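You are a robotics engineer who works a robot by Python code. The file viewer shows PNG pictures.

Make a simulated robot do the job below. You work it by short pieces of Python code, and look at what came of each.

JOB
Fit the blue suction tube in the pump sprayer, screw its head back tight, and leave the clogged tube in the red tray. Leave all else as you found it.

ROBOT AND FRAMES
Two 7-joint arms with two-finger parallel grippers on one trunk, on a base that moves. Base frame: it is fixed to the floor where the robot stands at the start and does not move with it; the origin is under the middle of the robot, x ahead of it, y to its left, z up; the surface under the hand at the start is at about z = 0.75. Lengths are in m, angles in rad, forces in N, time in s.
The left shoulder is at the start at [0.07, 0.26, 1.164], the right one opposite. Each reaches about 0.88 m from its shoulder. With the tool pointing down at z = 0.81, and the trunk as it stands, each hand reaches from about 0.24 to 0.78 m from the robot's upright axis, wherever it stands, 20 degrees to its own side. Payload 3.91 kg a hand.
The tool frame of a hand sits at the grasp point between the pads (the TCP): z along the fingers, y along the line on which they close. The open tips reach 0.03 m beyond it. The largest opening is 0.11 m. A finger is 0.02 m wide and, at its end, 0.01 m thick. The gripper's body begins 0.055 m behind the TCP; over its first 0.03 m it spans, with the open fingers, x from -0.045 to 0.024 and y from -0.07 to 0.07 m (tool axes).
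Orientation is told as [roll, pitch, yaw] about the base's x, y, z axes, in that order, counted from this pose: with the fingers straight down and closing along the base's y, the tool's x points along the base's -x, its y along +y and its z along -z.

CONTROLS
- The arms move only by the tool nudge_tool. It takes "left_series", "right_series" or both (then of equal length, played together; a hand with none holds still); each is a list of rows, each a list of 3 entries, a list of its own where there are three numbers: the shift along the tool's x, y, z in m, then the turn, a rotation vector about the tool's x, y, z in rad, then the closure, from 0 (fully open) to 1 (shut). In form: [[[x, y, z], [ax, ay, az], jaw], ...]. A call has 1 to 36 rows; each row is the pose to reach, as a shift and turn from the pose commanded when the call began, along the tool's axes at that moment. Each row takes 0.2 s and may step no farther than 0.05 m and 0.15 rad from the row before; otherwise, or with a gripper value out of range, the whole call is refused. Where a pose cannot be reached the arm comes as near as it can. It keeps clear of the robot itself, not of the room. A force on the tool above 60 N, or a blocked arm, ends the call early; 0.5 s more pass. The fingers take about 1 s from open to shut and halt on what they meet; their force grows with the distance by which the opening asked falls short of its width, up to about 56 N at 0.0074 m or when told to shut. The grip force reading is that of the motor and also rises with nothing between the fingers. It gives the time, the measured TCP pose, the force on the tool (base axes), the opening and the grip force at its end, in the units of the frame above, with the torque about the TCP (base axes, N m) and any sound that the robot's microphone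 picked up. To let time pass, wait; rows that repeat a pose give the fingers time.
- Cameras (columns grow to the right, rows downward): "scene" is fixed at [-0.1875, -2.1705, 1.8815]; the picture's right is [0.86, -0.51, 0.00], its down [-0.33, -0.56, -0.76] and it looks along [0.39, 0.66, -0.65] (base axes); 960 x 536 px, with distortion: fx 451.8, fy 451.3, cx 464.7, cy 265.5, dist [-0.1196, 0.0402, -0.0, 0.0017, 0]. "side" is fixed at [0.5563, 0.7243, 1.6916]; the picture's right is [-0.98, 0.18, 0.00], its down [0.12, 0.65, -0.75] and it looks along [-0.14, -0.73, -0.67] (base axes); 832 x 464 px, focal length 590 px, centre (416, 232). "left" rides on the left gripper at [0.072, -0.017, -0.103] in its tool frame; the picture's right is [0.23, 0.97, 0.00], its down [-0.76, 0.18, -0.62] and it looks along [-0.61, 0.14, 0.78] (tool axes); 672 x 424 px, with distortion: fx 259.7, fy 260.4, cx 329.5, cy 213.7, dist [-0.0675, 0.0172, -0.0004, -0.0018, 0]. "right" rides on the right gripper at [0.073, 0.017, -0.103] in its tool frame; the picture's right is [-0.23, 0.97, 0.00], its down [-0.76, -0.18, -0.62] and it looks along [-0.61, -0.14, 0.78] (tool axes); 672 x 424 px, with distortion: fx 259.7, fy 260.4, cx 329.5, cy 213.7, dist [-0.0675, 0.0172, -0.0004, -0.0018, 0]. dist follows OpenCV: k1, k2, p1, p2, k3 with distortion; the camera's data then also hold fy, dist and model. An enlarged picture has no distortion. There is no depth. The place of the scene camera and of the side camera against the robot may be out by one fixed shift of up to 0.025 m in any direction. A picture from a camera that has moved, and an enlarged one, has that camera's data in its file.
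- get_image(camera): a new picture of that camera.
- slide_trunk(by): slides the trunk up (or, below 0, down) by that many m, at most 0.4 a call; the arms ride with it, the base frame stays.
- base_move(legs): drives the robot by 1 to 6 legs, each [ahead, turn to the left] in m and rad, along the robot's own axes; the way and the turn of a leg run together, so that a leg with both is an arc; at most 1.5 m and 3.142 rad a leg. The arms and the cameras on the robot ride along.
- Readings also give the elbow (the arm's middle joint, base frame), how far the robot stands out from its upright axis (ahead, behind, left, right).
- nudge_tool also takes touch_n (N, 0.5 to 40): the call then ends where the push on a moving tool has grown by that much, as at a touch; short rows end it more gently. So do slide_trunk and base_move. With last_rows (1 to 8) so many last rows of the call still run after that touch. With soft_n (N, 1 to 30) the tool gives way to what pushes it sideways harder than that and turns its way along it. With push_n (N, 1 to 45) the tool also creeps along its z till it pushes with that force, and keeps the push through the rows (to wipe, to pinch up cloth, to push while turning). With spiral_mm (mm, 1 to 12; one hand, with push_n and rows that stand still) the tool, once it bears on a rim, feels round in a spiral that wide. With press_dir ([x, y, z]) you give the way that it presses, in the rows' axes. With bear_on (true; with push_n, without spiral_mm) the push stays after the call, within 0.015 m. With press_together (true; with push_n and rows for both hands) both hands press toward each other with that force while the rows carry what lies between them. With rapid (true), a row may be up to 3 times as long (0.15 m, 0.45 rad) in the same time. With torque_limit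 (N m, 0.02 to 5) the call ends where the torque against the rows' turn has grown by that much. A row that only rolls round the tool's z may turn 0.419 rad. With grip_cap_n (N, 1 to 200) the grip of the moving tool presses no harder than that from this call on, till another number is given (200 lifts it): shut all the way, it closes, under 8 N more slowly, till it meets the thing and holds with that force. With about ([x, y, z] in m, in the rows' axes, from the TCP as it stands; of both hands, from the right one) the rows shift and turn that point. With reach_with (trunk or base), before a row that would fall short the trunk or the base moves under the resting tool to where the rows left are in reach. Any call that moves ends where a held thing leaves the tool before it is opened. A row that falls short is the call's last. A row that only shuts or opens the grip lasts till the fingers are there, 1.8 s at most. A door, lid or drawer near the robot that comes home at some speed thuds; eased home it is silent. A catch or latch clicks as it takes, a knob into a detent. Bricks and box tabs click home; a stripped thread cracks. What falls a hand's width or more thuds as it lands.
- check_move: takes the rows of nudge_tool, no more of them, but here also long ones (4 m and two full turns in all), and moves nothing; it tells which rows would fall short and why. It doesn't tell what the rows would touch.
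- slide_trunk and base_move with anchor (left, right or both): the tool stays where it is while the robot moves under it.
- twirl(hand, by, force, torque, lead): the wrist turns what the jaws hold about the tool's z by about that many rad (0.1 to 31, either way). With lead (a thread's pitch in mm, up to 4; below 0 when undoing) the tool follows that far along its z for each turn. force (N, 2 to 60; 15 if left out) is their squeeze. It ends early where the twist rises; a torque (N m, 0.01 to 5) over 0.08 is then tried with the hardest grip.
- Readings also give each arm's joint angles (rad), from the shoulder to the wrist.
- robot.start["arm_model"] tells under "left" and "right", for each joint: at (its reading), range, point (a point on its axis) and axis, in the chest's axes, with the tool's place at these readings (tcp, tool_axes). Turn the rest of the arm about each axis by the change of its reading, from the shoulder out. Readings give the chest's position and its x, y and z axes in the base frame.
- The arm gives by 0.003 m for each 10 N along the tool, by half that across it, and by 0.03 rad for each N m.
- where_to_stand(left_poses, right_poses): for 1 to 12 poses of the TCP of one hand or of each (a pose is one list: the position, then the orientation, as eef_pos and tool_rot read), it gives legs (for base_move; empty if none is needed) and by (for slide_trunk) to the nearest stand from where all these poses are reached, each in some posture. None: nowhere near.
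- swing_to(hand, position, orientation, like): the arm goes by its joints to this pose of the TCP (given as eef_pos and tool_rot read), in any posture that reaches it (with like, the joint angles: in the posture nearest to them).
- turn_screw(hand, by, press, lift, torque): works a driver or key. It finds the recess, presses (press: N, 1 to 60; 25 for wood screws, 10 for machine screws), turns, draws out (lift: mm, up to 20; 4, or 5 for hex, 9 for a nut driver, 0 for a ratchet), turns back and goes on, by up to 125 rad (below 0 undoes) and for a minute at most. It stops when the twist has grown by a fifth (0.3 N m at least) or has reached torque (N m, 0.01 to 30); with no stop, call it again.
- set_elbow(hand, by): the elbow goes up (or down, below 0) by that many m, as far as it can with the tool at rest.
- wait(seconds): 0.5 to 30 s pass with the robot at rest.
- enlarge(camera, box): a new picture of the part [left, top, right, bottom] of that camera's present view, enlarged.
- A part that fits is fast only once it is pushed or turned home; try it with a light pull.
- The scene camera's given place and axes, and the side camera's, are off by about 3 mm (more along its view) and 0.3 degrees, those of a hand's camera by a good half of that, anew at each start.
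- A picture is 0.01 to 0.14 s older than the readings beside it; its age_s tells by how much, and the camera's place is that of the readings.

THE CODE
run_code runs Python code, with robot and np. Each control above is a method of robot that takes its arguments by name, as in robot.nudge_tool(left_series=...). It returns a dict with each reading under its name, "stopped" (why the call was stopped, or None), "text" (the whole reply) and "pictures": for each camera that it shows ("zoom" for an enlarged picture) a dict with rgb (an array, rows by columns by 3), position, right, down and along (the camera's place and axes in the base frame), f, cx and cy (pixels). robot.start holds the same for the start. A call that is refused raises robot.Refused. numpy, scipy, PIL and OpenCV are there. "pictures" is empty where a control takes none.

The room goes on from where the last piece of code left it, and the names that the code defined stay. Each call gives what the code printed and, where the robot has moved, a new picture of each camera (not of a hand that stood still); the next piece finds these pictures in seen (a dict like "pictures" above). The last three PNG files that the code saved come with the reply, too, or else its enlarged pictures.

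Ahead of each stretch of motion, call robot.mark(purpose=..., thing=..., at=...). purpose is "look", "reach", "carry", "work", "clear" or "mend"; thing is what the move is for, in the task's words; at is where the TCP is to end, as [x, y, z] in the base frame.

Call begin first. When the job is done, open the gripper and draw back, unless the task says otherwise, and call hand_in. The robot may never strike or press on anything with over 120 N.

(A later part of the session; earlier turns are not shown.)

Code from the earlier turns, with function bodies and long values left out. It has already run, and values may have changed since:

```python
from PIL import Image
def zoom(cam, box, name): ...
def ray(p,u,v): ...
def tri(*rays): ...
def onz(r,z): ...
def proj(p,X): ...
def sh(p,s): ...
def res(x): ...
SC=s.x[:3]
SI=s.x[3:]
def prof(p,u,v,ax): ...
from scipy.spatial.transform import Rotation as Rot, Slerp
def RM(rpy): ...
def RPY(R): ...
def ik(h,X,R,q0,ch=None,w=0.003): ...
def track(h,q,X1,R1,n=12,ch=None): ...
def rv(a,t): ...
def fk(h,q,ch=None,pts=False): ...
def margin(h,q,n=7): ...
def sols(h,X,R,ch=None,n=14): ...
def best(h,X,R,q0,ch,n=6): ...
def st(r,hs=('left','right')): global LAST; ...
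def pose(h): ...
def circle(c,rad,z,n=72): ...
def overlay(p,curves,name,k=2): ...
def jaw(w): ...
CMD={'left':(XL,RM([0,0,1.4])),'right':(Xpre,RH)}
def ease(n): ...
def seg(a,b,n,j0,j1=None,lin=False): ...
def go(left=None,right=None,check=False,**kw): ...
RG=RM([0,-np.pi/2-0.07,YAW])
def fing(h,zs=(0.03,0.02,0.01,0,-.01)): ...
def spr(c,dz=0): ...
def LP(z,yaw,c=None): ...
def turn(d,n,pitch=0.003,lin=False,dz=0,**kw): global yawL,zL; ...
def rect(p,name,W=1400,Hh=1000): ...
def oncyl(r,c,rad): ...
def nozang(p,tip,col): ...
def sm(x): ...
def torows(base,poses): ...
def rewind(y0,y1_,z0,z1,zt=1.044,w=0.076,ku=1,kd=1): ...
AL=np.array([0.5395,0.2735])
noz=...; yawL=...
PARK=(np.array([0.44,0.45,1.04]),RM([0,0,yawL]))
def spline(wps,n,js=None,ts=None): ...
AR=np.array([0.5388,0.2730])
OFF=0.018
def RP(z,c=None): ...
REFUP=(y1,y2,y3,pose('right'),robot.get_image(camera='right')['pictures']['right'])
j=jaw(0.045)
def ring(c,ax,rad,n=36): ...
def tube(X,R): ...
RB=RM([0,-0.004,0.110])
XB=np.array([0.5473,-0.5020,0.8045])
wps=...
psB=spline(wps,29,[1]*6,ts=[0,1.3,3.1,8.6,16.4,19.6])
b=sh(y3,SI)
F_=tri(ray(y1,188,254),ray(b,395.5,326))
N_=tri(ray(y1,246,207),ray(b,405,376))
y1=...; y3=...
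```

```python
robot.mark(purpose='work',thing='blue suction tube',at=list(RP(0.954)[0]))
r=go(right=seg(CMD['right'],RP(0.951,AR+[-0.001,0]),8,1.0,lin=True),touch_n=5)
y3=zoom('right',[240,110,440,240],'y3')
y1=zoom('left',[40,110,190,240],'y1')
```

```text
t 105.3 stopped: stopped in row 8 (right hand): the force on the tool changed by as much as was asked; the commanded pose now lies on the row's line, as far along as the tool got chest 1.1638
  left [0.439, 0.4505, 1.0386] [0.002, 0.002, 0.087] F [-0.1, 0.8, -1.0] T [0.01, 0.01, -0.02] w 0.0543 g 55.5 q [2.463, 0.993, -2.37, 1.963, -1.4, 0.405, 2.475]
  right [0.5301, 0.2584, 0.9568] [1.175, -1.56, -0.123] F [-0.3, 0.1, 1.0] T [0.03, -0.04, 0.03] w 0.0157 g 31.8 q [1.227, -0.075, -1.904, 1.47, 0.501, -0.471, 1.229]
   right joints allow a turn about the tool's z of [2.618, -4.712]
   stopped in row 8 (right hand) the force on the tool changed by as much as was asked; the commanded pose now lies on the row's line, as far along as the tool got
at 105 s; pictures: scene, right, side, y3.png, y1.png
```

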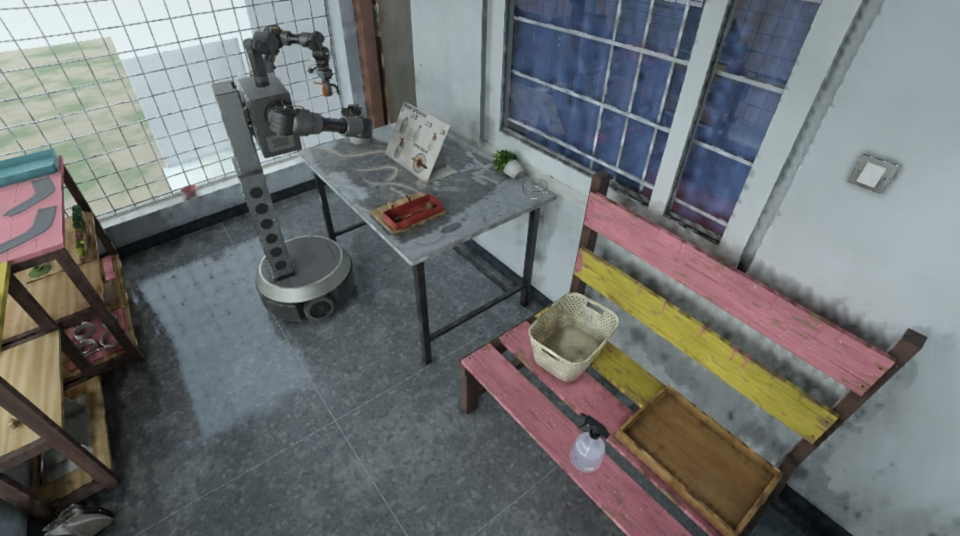

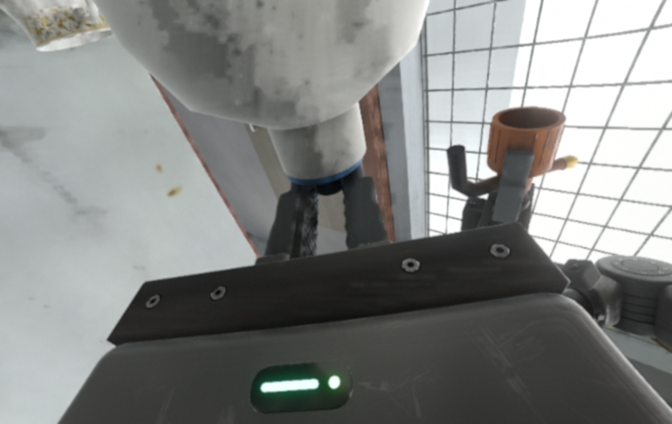

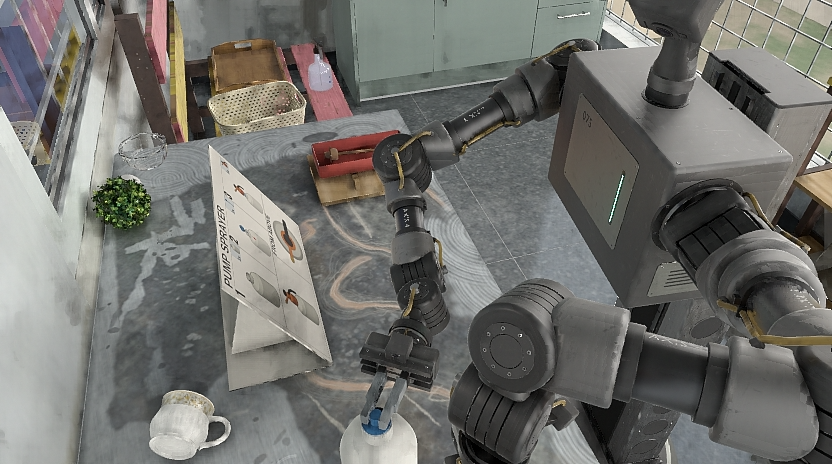

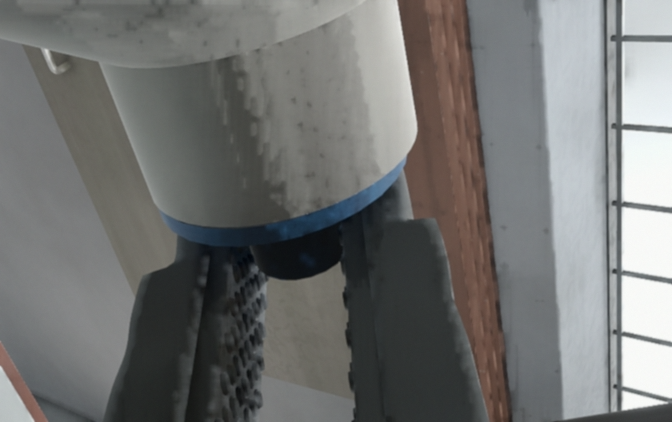

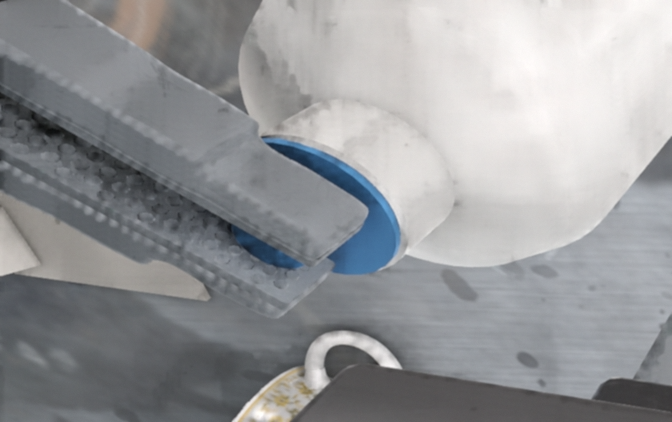

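```python
CMD['right']=RP(0.9566,AR+[-0.0008,0])
XG=np.r_[AR,0.8995]-0.020*RG[:,2]
robot.mark(purpose='clear',thing='blue suction tube',at=list(CMD['right'][0]))
r=go(right=[(*CMD['right'],jaw(0.075))])
robot.mark(purpose='carry',thing='sprayer head',at=[*AL,0.98])
pr=seg(CMD['right'],(XG,RG),8,0.0);pr+= [pr[-1]]*4
plf=spline([CMD['left'],(np.r_[AL+[-0.012,0.02],1.04],PARK[1]),LP(1.02,yawL)],12,[1]*3,ts=[0,4.2,5.4])
r=go(plf,pr)
r=go(right=[(XG,RG,1.0)],grip_cap_n=200)
y1=zoom('scene',[338,80,376,125],'y1')
y2=zoom('side',[325,370,445,464],'y2')
```

```text
t 106.3 stopped: None chest 1.1635
  left [0.4392, 0.4504, 1.0388] [0.002, 0.002, 0.087] F [0.8, -0.1, -0.7] T [-0.04, 0.01, -0.02] w 0.0543 g 55.3 q [2.466, 0.991, -2.37, 1.962, -1.401, 0.408, 2.473]
  right [0.5304, 0.2579, 0.9568] [1.052, -1.561, -0.002] F [-1.6, -0.3, -0.2] T [0.0, -0.02, -0.01] w 0.075 g 0.1 q [1.216, -0.07, -1.883, 1.475, 0.485, -0.469, 1.215]
   left_mean force [0.11, 0.11, -0.62]
   right_mean force [0.07, 0.2, 0.05]
   right joints allow a turn about the tool's z of [2.618, -4.712]
t 109.1 stopped: None chest 1.1637
  left [0.5392, 0.2735, 1.0212] [0.002, 0.004, 0.087] F [0.0, -0.9, -0.8] T [-0.02, 0.02, 0.0] w 0.0543 g 55.0 q [2.171, 0.532, -2.175, 1.751, -1.215, 0.452, 2.8]
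  right [0.5299, 0.2558, 0.8953] [3.035, -1.509, -1.991] F [1.0, -0.4, 0.2] T [0.01, -0.04, 0.02] w 0.11 g 0.1 q [1.063, -0.106, -1.941, 1.295, 0.644, -0.302, 1.131]
   left joints allow a turn about the tool's z of [5.934, -0.175]
   right joints allow a turn about the tool's z of [2.618, -4.538]
t 110.2 stopped: None chest 1.1637
  left [0.539, 0.2736, 1.0211] [0.002, 0.002, 0.087] F [-0.4, 0.0, -1.7] T [-0.01, 0.01, 0.01] w 0.0543 g 55.4 q [2.169, 0.532, -2.175, 1.749, -1.215, 0.452, 2.798]
  right [0.5292, 0.2549, 0.8965] [3.067, -1.506, -2.019] F [0.0, -0.6, 3.7] T [-0.02, -0.03, -0.04] w 0.1004 g 55.5 q [1.063, -0.106, -1.939, 1.295, 0.644, -0.302, 1.127]
   left_mean force [0.09, 0.01, -0.57]
   right_mean force [0.17, -0.08, 1.93]
   right joints allow a turn about the tool's z of [2.618, -4.538]
at 110 s; pictures: scene, right, left, side, y1.png, y2.png
```

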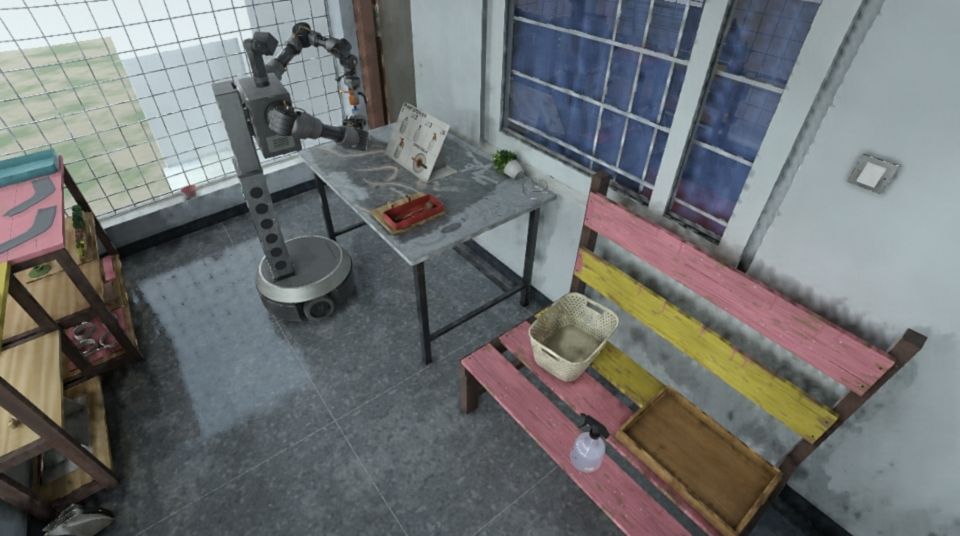

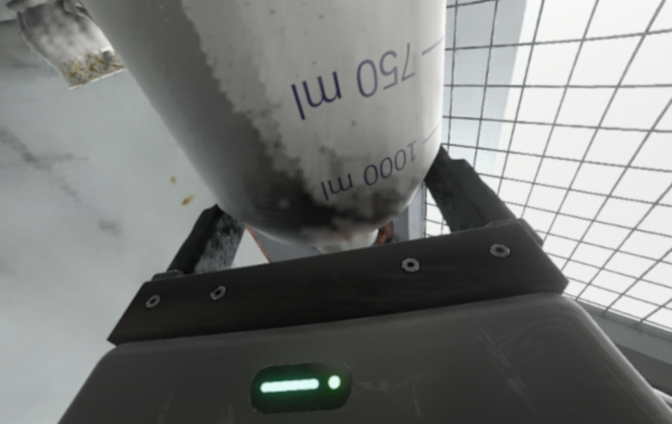

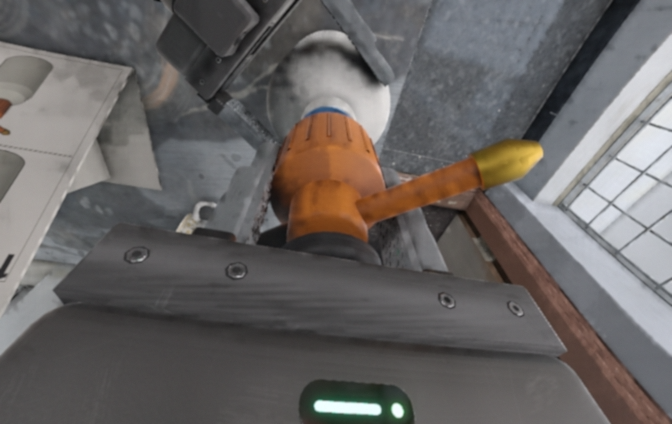

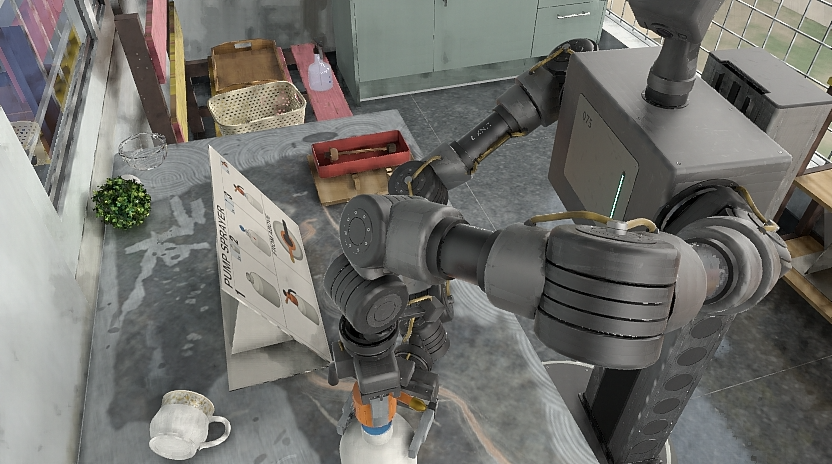

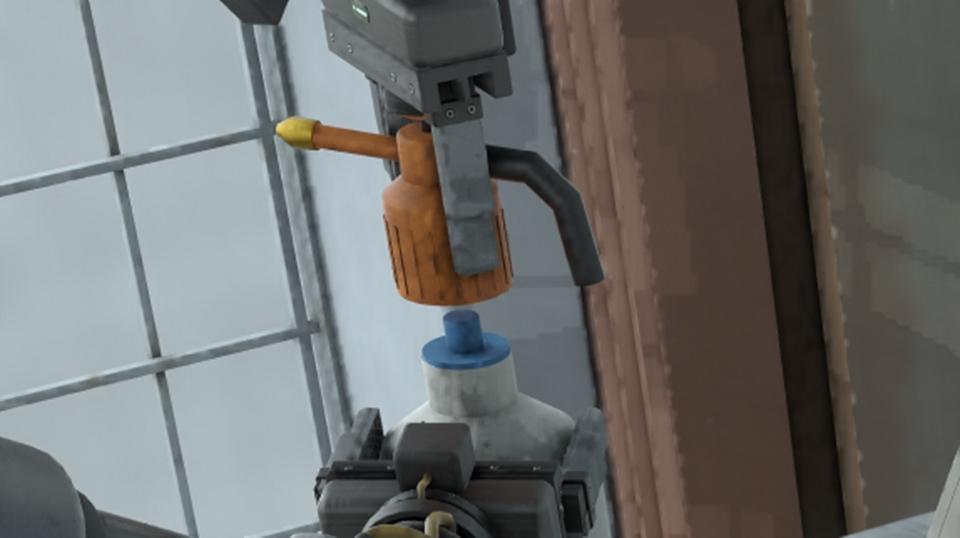

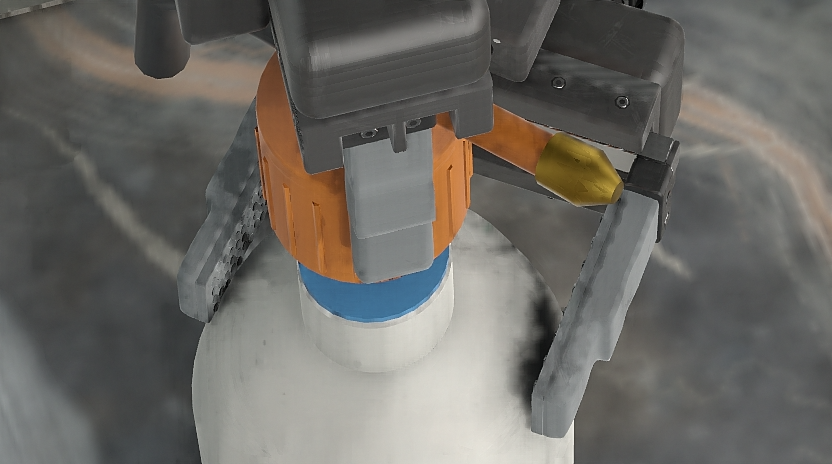

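```python
a=sh(y1,SC);b=sh(y2,SI)
print(prof(a,455,283,AL),prof(a,466,350,AL),prof(b,368,190,AL),prof(b,375.5,255,AL))
r=go(left=seg(CMD['left'],LP(0.975,yawL),10,1.0,lin=True),touch_n=5)
y1=zoom('scene',[338,85,376,125],'y1')
```

```text
(0.0028, 0.9745) (0.0029, 0.9411) (0.001, 0.9771) (0.0016, 0.9436)
t 112.9 stopped: stopped in row 10 (left hand): the force on the tool changed by as much as was asked; the commanded pose now lies on the row's line, as far along as the tool got chest 1.1643
  left [0.5372, 0.2737, 0.9793] [0.002, 0.002, 0.087] F [1.1, 0.7, 0.1] T [0.01, 0.01, 0.02] w 0.0543 g 55.2 q [2.063, 0.555, -2.136, 1.763, -1.211, 0.351, 2.81]
  right [0.5291, 0.2549, 0.8966] [3.088, -1.507, -2.039] F [-0.1, -0.7, 1.6] T [-0.04, -0.06, 0.01] w 0.1003 g 55.0 q [1.063, -0.106, -1.939, 1.295, 0.644, -0.302, 1.127]
   left joints allow a turn about the tool's z of [5.934, -0.175]
   stopped in row 10 (left hand) the force on the tool changed by as much as was asked; the commanded pose now lies on the row's line, as far along as the tool got
at 113 s; pictures: scene, left, side, y1.png
```

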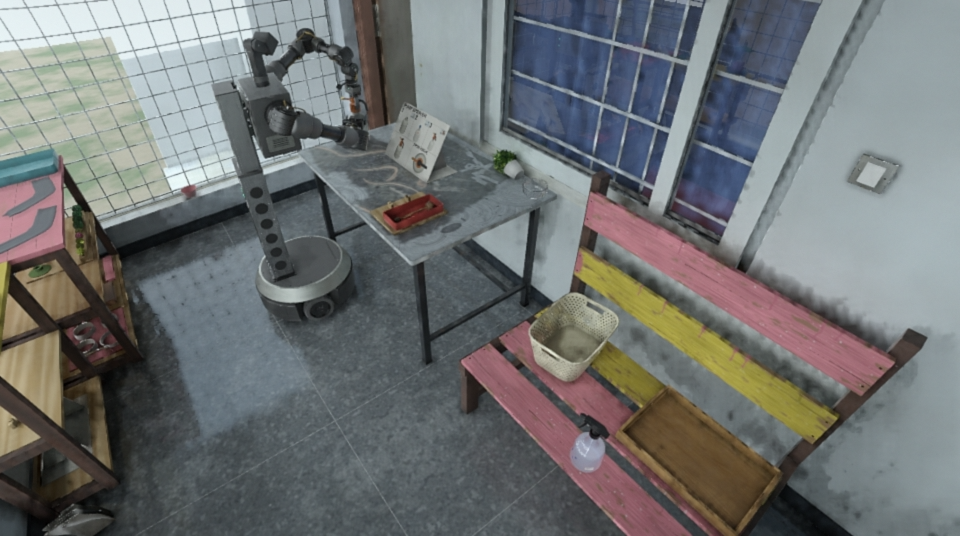

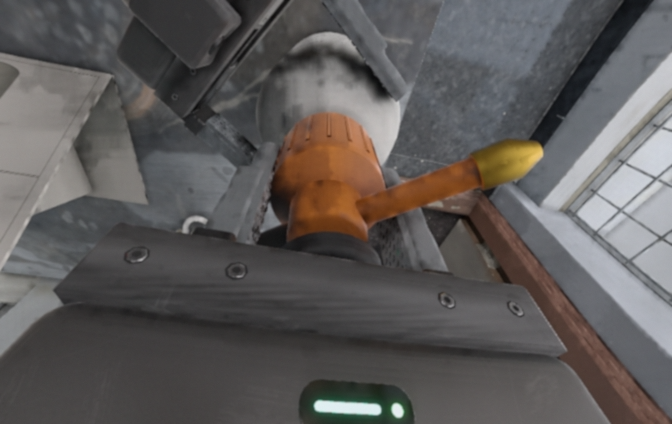

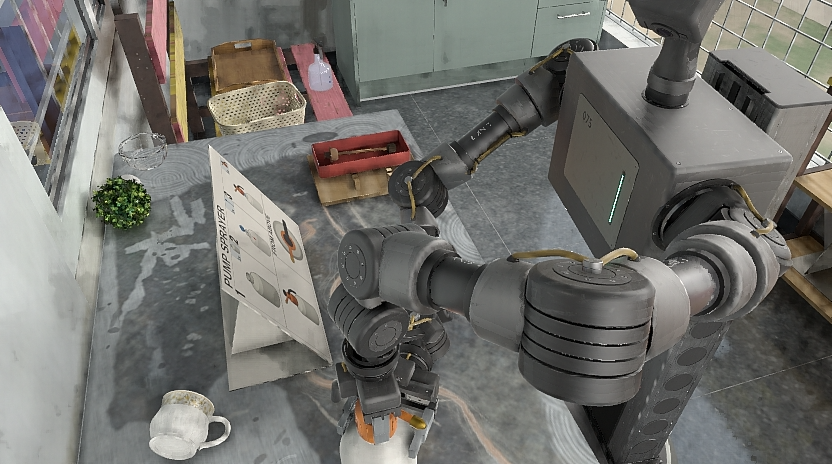

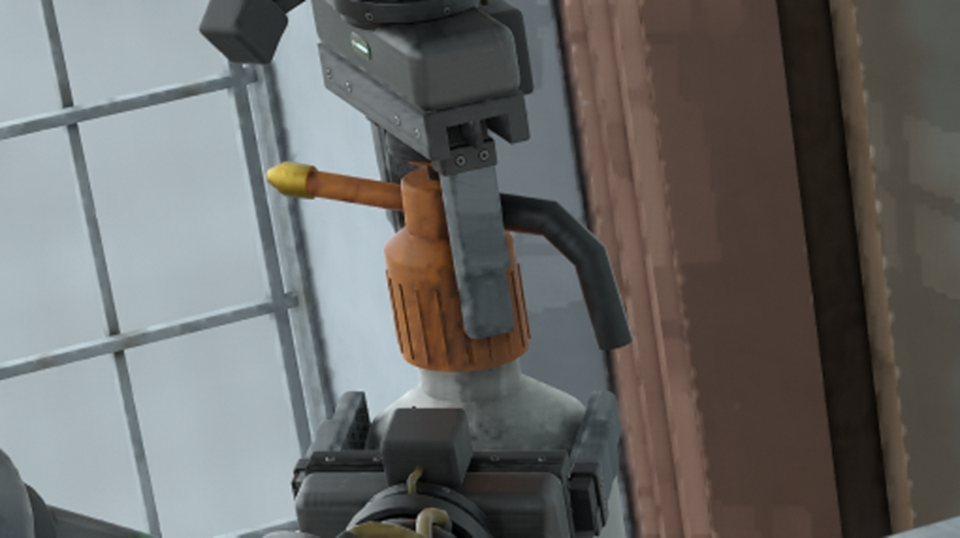

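```python
zL=0.9790;CMD['left']=LP(zL,yawL);CMD['right']=pose('right')
robot.mark(purpose='work',thing='sprayer head',at=[*AL,0.975])
y0=yawL
r=turn(-5.65,22,pitch=0,push_n=6,torque_limit=0.7)
noz+=yawL-y0;print('noz',noz)
y1=zoom('scene',[338,85,376,125],'y1')
```

```text
t 117.8 stopped: None chest 1.1644
  left [0.5392, 0.2728, 0.975] [0.0, 0.0, 0.722] F [0.0, 0.9, 3.9] T [-0.02, 0.05, 0.19] w 0.0543 g 55.3 q [2.26, 0.387, -2.58, 1.81, -0.761, 0.466, -2.702]
  right [0.5292, 0.255, 0.8968] [3.123, -1.505, -2.08] F [0.8, 0.2, 1.2] T [-0.12, -0.11, -0.15] w 0.1003 g 53.9 q [1.061, -0.108, -1.939, 1.295, 0.646, -0.307, 1.122]
   left joints allow a turn about the tool's z of [0.175, -5.76]
yawL 0.722 zL 0.975
noz 15.742
at 118 s; pictures: scene, left, side, y1.png
```

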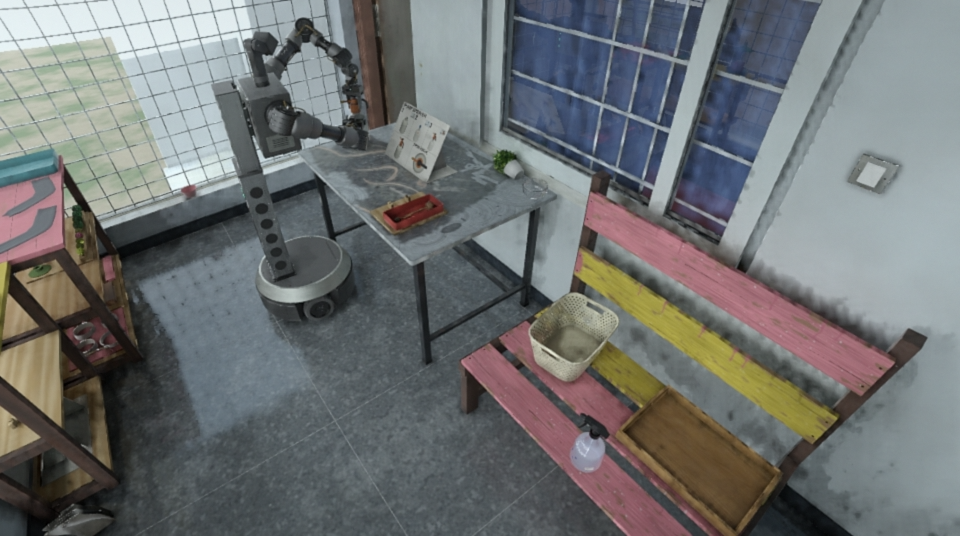

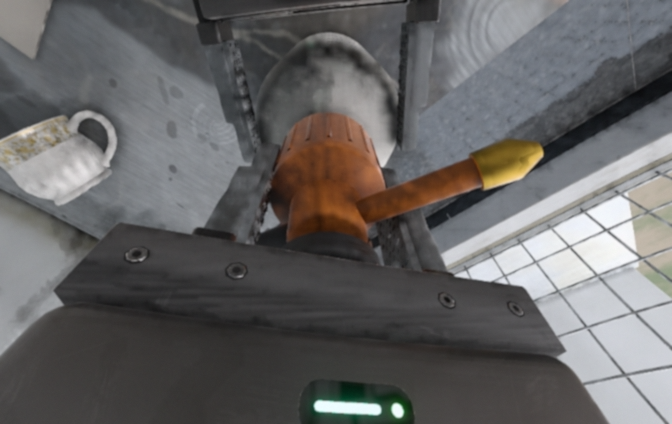

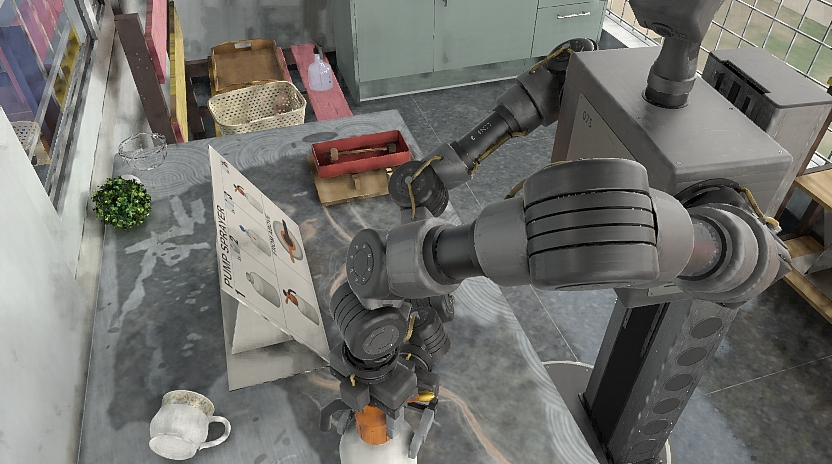

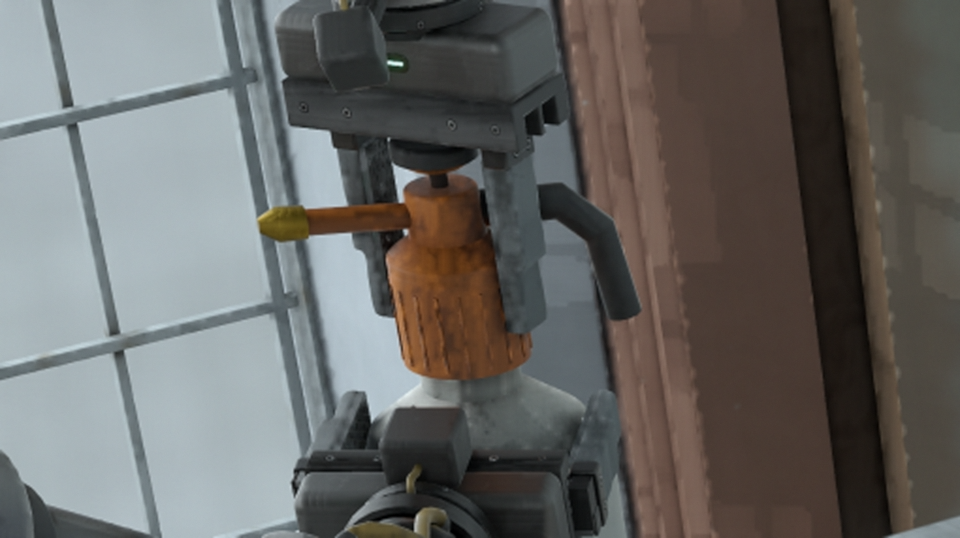

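```python
CMD['left']=LP(0.9742,0.72)
robot.mark(purpose='work',thing='sprayer head',at=[*AL,0.971])
r=go(left=rewind(0.72,6.37,0.9745,0.9745,zt=1.048,ku=0.3))
if not r['stopped']:
    yawL=6.37;zL=0.9745
    r=go(left=[(*CMD['left'],1.0)],grip_cap_n=200)
    if abs(r['left_width']-0.055)<0.002:
        y0=yawL
        r=turn(-5.65,20,pitch=0.0042,torque_limit=0.7)
        noz+=yawL-y0;print('noz',noz)
y1=zoom('scene',[338,85,376,125],'y1')
```

```text
t 124.0 stopped: None chest 1.1651
  left [0.5392, 0.2737, 0.9749] [0.005, 0.002, 0.088] F [0.4, 0.5, 0.3] T [0.03, 0.0, 0.0] w 0.0764 g 0.1 q [2.028, 0.564, -2.091, 1.749, -1.248, 0.33, 2.798]
  right [0.5292, 0.2549, 0.8969] [3.111, -1.506, -2.063] F [0.0, 0.2, 2.1] T [-0.08, -0.06, 0.01] w 0.1002 g 54.3 q [1.063, -0.106, -1.941, 1.295, 0.644, -0.302, 1.126]
   left joints allow a turn about the tool's z of [5.934, -0.175]
t 125.3 stopped: None chest 1.1651
  left [0.5391, 0.2741, 0.9748] [0.005, 0.002, 0.088] F [0.5, 0.3, 0.9] T [0.0, 0.0, -0.02] w 0.0543 g 55.6 q [2.026, 0.564, -2.091, 1.751, -1.248, 0.33, 2.798]
  right [0.5291, 0.255, 0.8969] [3.118, -1.506, -2.073] F [-0.7, 0.4, 1.7] T [-0.12, -0.07, -0.01] w 0.1002 g 53.9 q [1.063, -0.106, -1.941, 1.295, 0.644, -0.302, 1.126]
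   left_mean force [0.2, -0.12, -0.01]
   right_mean force [-0.22, 0.12, 2.13]
   left joints allow a turn about the tool's z of [5.934, -0.175]
t 129.7 stopped: None chest 1.1648
  left [0.5383, 0.2743, 0.9715] [0.005, 0.001, 0.722] F [1.4, 0.7, 2.2] T [-0.08, 0.04, 0.12] w 0.0545 g 56.1 q [2.105, 0.52, -2.253, 1.77, -1.1, 0.375, -2.812]
  right [0.529, 0.2548, 0.897] [3.124, -1.506, -2.081] F [0.8, -1.2, 2.1] T [-0.08, -0.13, -0.18] w 0.0998 g 53.6 q [1.061, -0.106, -1.939, 1.297, 0.648, -0.307, 1.122]
   left joints allow a turn about the tool's z of [0.175, -5.76]
yawL 0.7199999999999998 zL 0.9707232532004294
noz 10.092
at 130 s; pictures: scene, left, side, y1.png
```

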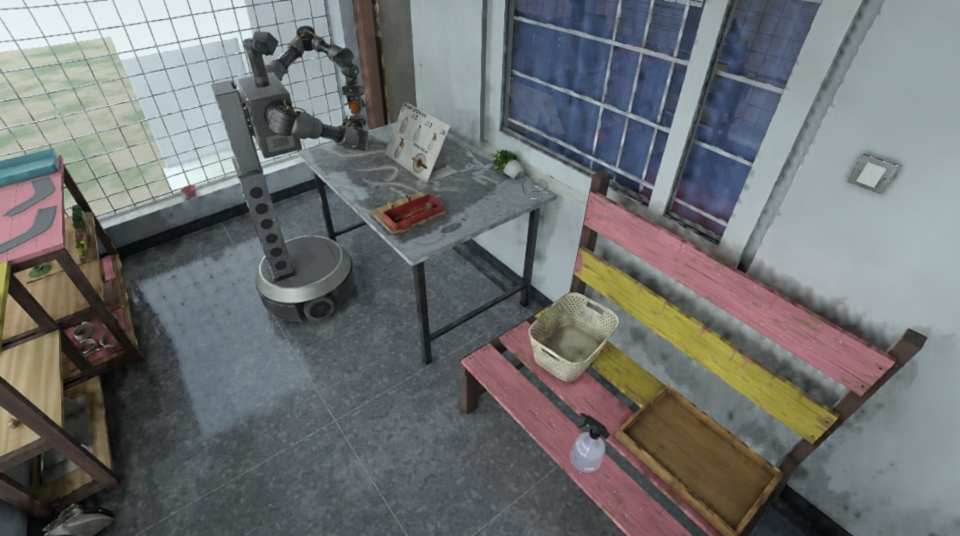

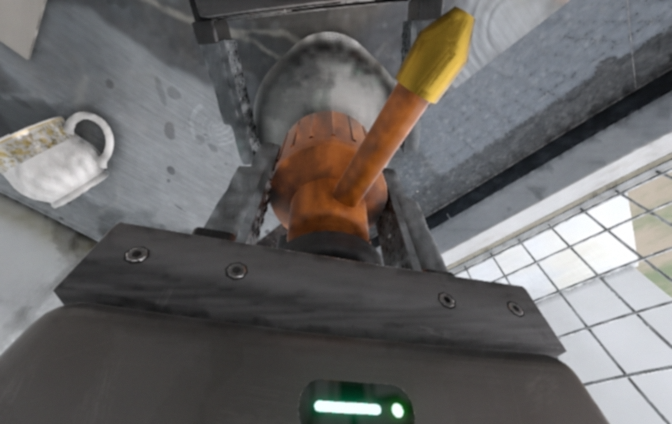

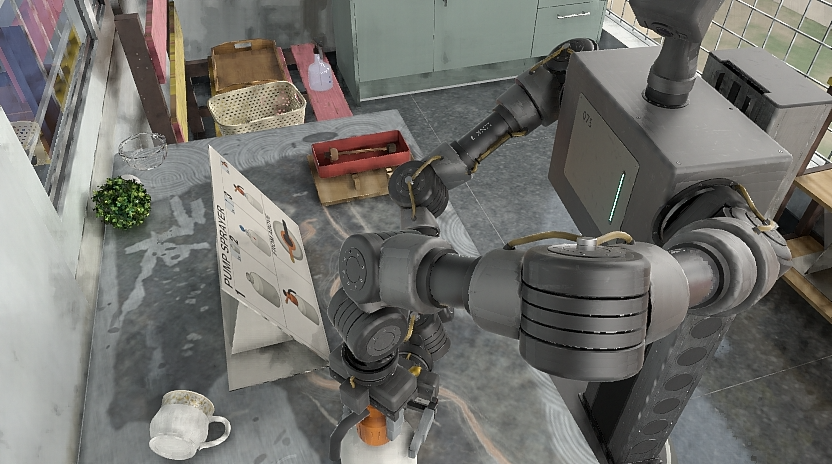

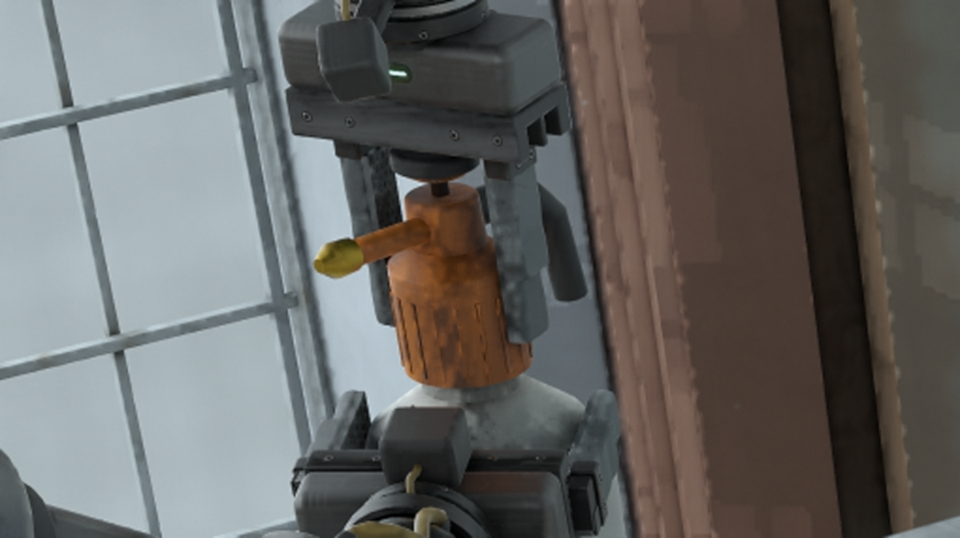

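```python
robot.mark(purpose='work',thing='sprayer head',at=[*AL,0.968])
pl_=rewind(0.72,6.15,0.9707,0.9707,zt=1.044,kd=0.25)
n=len(pl_);pr=[(*CMD['right'],1.0)]*(n-4)+seg(CMD['right'],(CMD['right'][0]-[0,0,0.005],CMD['right'][1]),4,1.0)
r=go(pl_,pr)
if not r['stopped']:
    yawL=6.15;zL=0.9707
    r=go(left=[(*CMD['left'],1.0)],grip_cap_n=200)
    GRIP0=robot.get_image(camera='left')['pictures']['left']['rgb'];Image.fromarray(GRIP0).save('g0.png')
    if abs(r['left_width']-0.055)<0.002:
        y0=yawL
        r=turn(-3.7,16,pitch=0.0042,torque_limit=1.0)
        noz+=yawL-y0;print('noz',noz)
y1=zoom('scene',[338,85,376,125],'y1')
```

```text
t 135.7 stopped: None chest 1.1649
  left [0.5377, 0.2738, 0.971] [0.005, 0.002, -0.135] F [0.0, 0.3, 0.3] T [0.03, 0.03, 0.01] w 0.0765 g 0.1 q [2.03, 0.56, -2.115, 1.756, -1.223, 0.326, 2.581]
  right [0.529, 0.2549, 0.8969] [3.128, -1.501, -2.08] F [0.7, -1.7, 12.0] T [-0.05, -0.17, 0.01] w 0.1001 g 53.7 q [1.056, -0.11, -1.939, 1.285, 0.651, -0.291, 1.124]
   left joints allow a turn about the tool's z of [5.585, -0.349]
   right joints allow a turn about the tool's z of [2.618, -4.538]
t 136.9 stopped: None chest 1.1649
  left [0.5382, 0.2741, 0.9705] [0.004, 0.002, -0.135] F [0.5, -1.9, -0.6] T [-0.07, -0.01, 0.01] w 0.0545 g 55.7 q [2.028, 0.56, -2.114, 1.754, -1.223, 0.325, 2.578]
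  right [0.529, 0.255, 0.8969] [3.133, -1.499, -2.085] F [0.7, -0.2, 12.2] T [-0.08, -0.18, 0.06] w 0.1001 g 52.1 q [1.056, -0.11, -1.939, 1.285, 0.651, -0.291, 1.122]
   left_mean force [0.22, -0.77, 0.05]
   right_mean force [0.38, -0.61, 11.8]
   left joints allow a turn about the tool's z of [5.585, -0.349]
t 140.5 stopped: None chest 1.1647
  left [0.5386, 0.2745, 0.9667] [0.003, 0.0, 2.451] F [-1.3, 1.5, 0.2] T [-0.05, 0.08, 0.15] w 0.0545 g 55.4 q [2.082, 0.536, -2.222, 1.768, -1.121, 0.358, -1.091]
  right [0.529, 0.2552, 0.8969] [3.12, -1.493, -2.078] F [1.3, 0.3, 12.6] T [0.12, -0.24, -0.21] w 0.1001 g 53.3 q [1.054, -0.11, -1.937, 1.285, 0.658, -0.295, 1.117]
   left joints allow a turn about the tool's z of [1.92, -4.189]
yawL 2.45 zL 0.968226732184352
noz 6.392
at 141 s; pictures: scene, left, side, g0.png, y1.png
```

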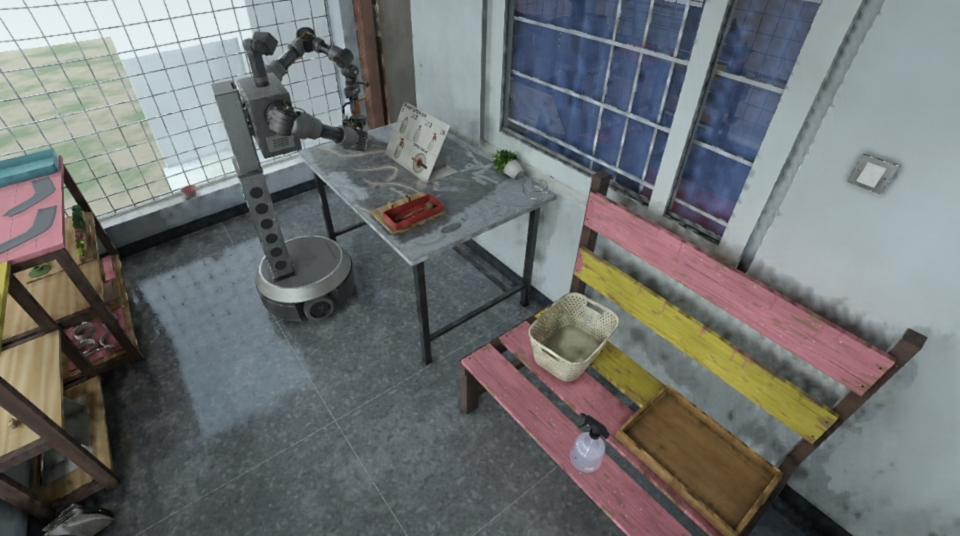

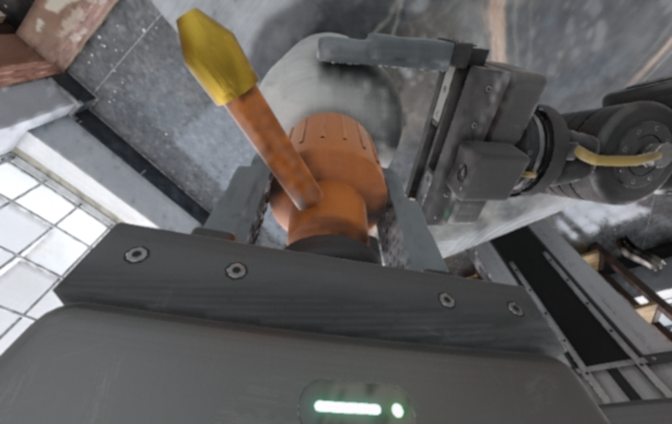

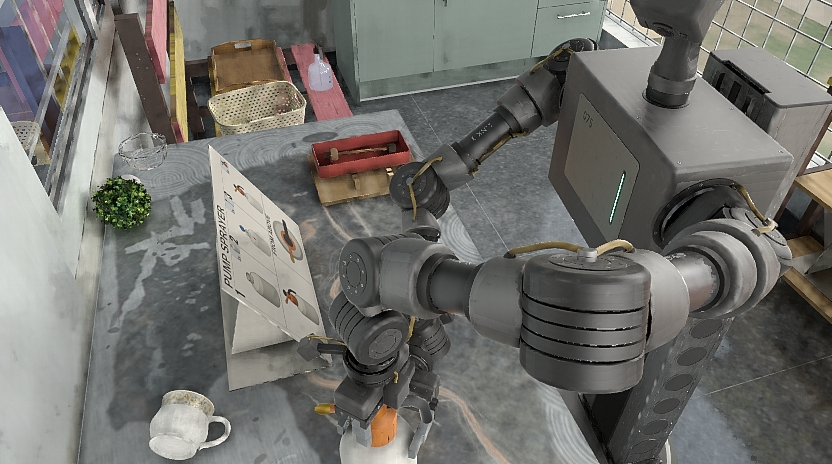

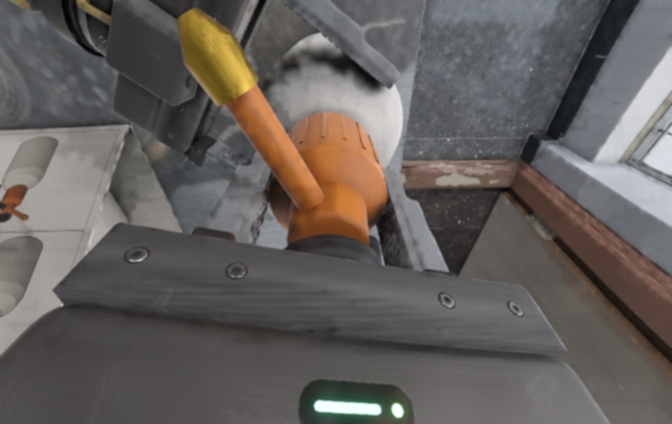

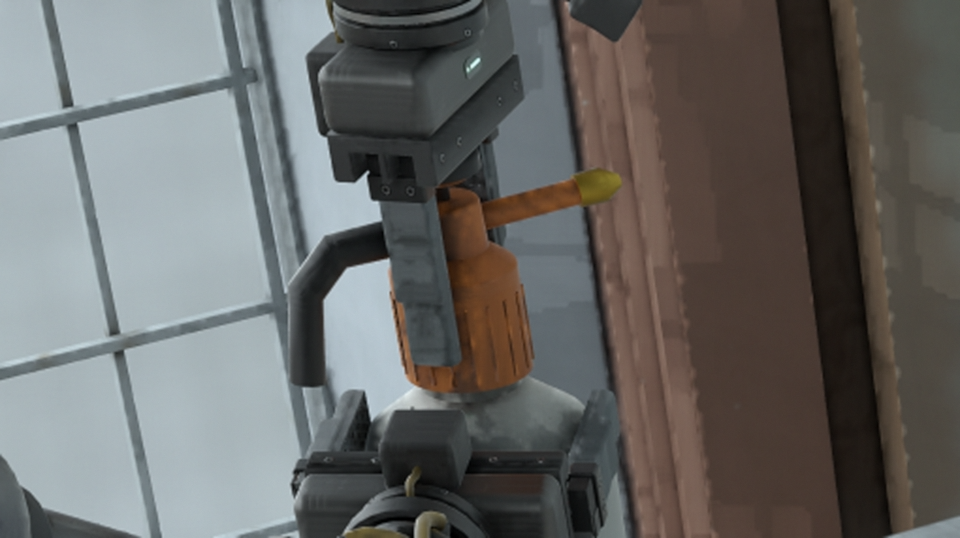

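```python
y0=yawL
r=turn(-1.4,18,pitch=0.0042,lin=True,torque_limit=1.7)
noz+=yawL-y0;print('noz',noz)
print([l for l in r['text'].split('\n') if 'sound' in l or 'heard' in l or 'stop' in l])
y1=zoom('scene',[338,85,376,125],'y1')
```

```text
t 143.6 stopped: stopped in row 10 (left hand): the torque grew by the amount asked; the commanded pose is now the measured one chest 1.1624
  left [0.5392, 0.2751, 0.9682] [0.002, 0.001, 1.776] F [-1.6, 0.3, 2.0] T [-0.01, -0.03, -0.27] w 0.0545 g 55.3 q [2.077, 0.534, -2.211, 1.759, -1.133, 0.36, -1.772]
  right [0.5291, 0.2564, 0.8986] [3.13, -1.493, -2.127] F [0.0, 0.1, 3.5] T [-0.04, 0.03, 0.23] w 0.0993 g 50.9 q [1.042, -0.117, -1.93, 1.293, 0.677, -0.339, 1.086]
   left joints allow a turn about the tool's z of [1.222, -4.712]
   stopped in row 10 (left hand) the torque grew by the amount asked; the commanded pose is now the measured one
yawL 1.776 zL 0.9682
noz 5.718
['stopped in row 10 (left hand): the torque grew by the amount asked; the commanded pose is now the measured one']
at 144 s; pictures: scene, left, side, y1.png
```

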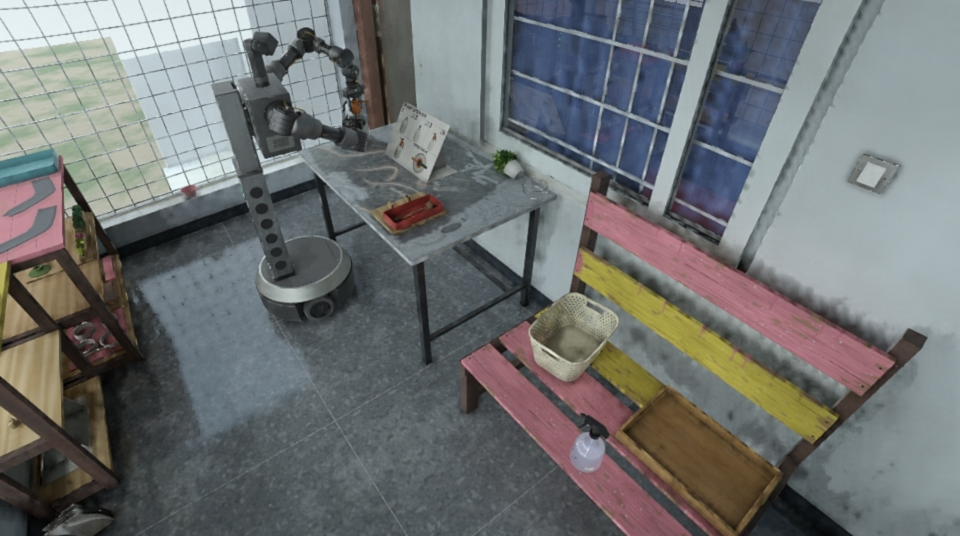

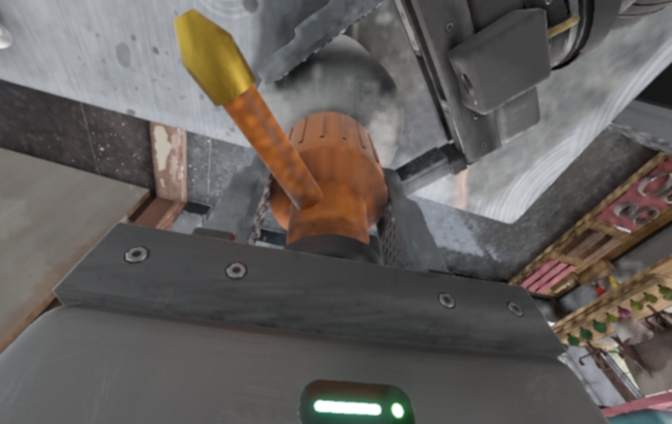

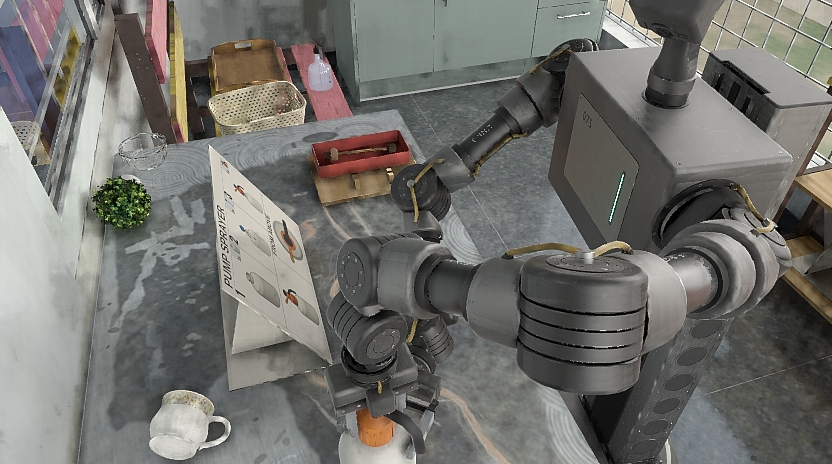

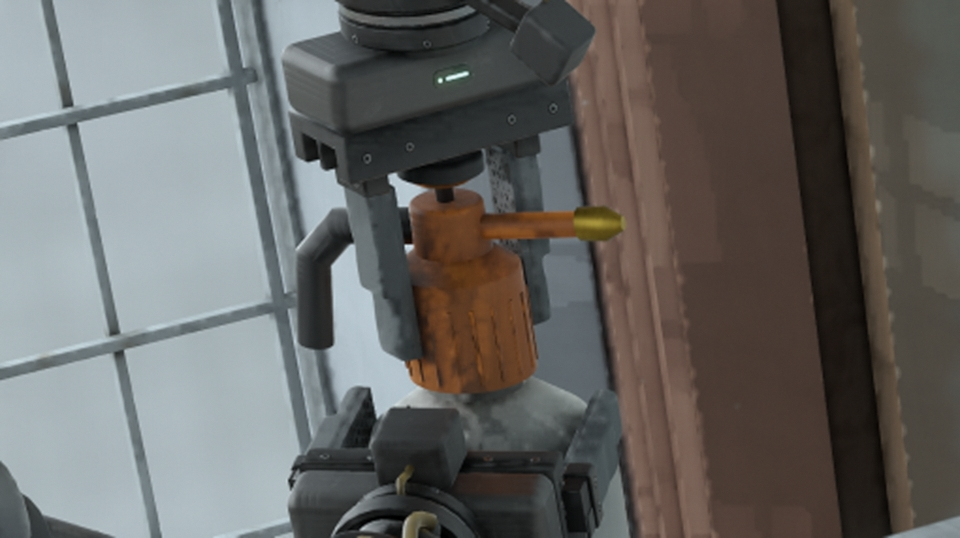

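```python
CMD['right']=pose('right');CMD['left']=pose('left')
Xl,Rl=CMD['left']
pl_=[(Xl,rv([0,0,1],-0.17*t)@Rl,1.0) for t in np.linspace(0,1,7)[1:]]
pr=seg(CMD['right'],(CMD['right'][0]-[0,0,0.005],RG),3,1.0,lin=True);pr+=[pr[-1]]*3
r=go(pl_,pr)
print([l for l in r['text'].split('\n') if ':' not in l or 'sound' in l])
y1=zoom('scene',[338,85,376,125],'y1')
```

```text
t 145.3 stopped: None chest 1.1644
  left [0.5393, 0.2748, 0.9682] [0.0, 0.001, 1.684] F [2.7, 0.9, 0.2] T [-0.03, 0.02, 2.02] w 0.0546 g 54.7 q [2.054, 0.545, -2.175, 1.752, -1.166, 0.344, -1.873]
  right [0.5281, 0.2564, 0.8996] [3.076, -1.494, -2.089] F [-3.5, -0.2, 15.3] T [0.08, -0.01, -1.75] w 0.0986 g 46.5 q [1.033, -0.122, -1.923, 1.292, 0.686, -0.353, 1.075]
   left joints allow a turn about the tool's z of [1.047, -4.887]
   right joints allow a turn about the tool's z of [2.618, -4.538]
[]
at 145 s; pictures: scene, right, left, side, y1.png
```

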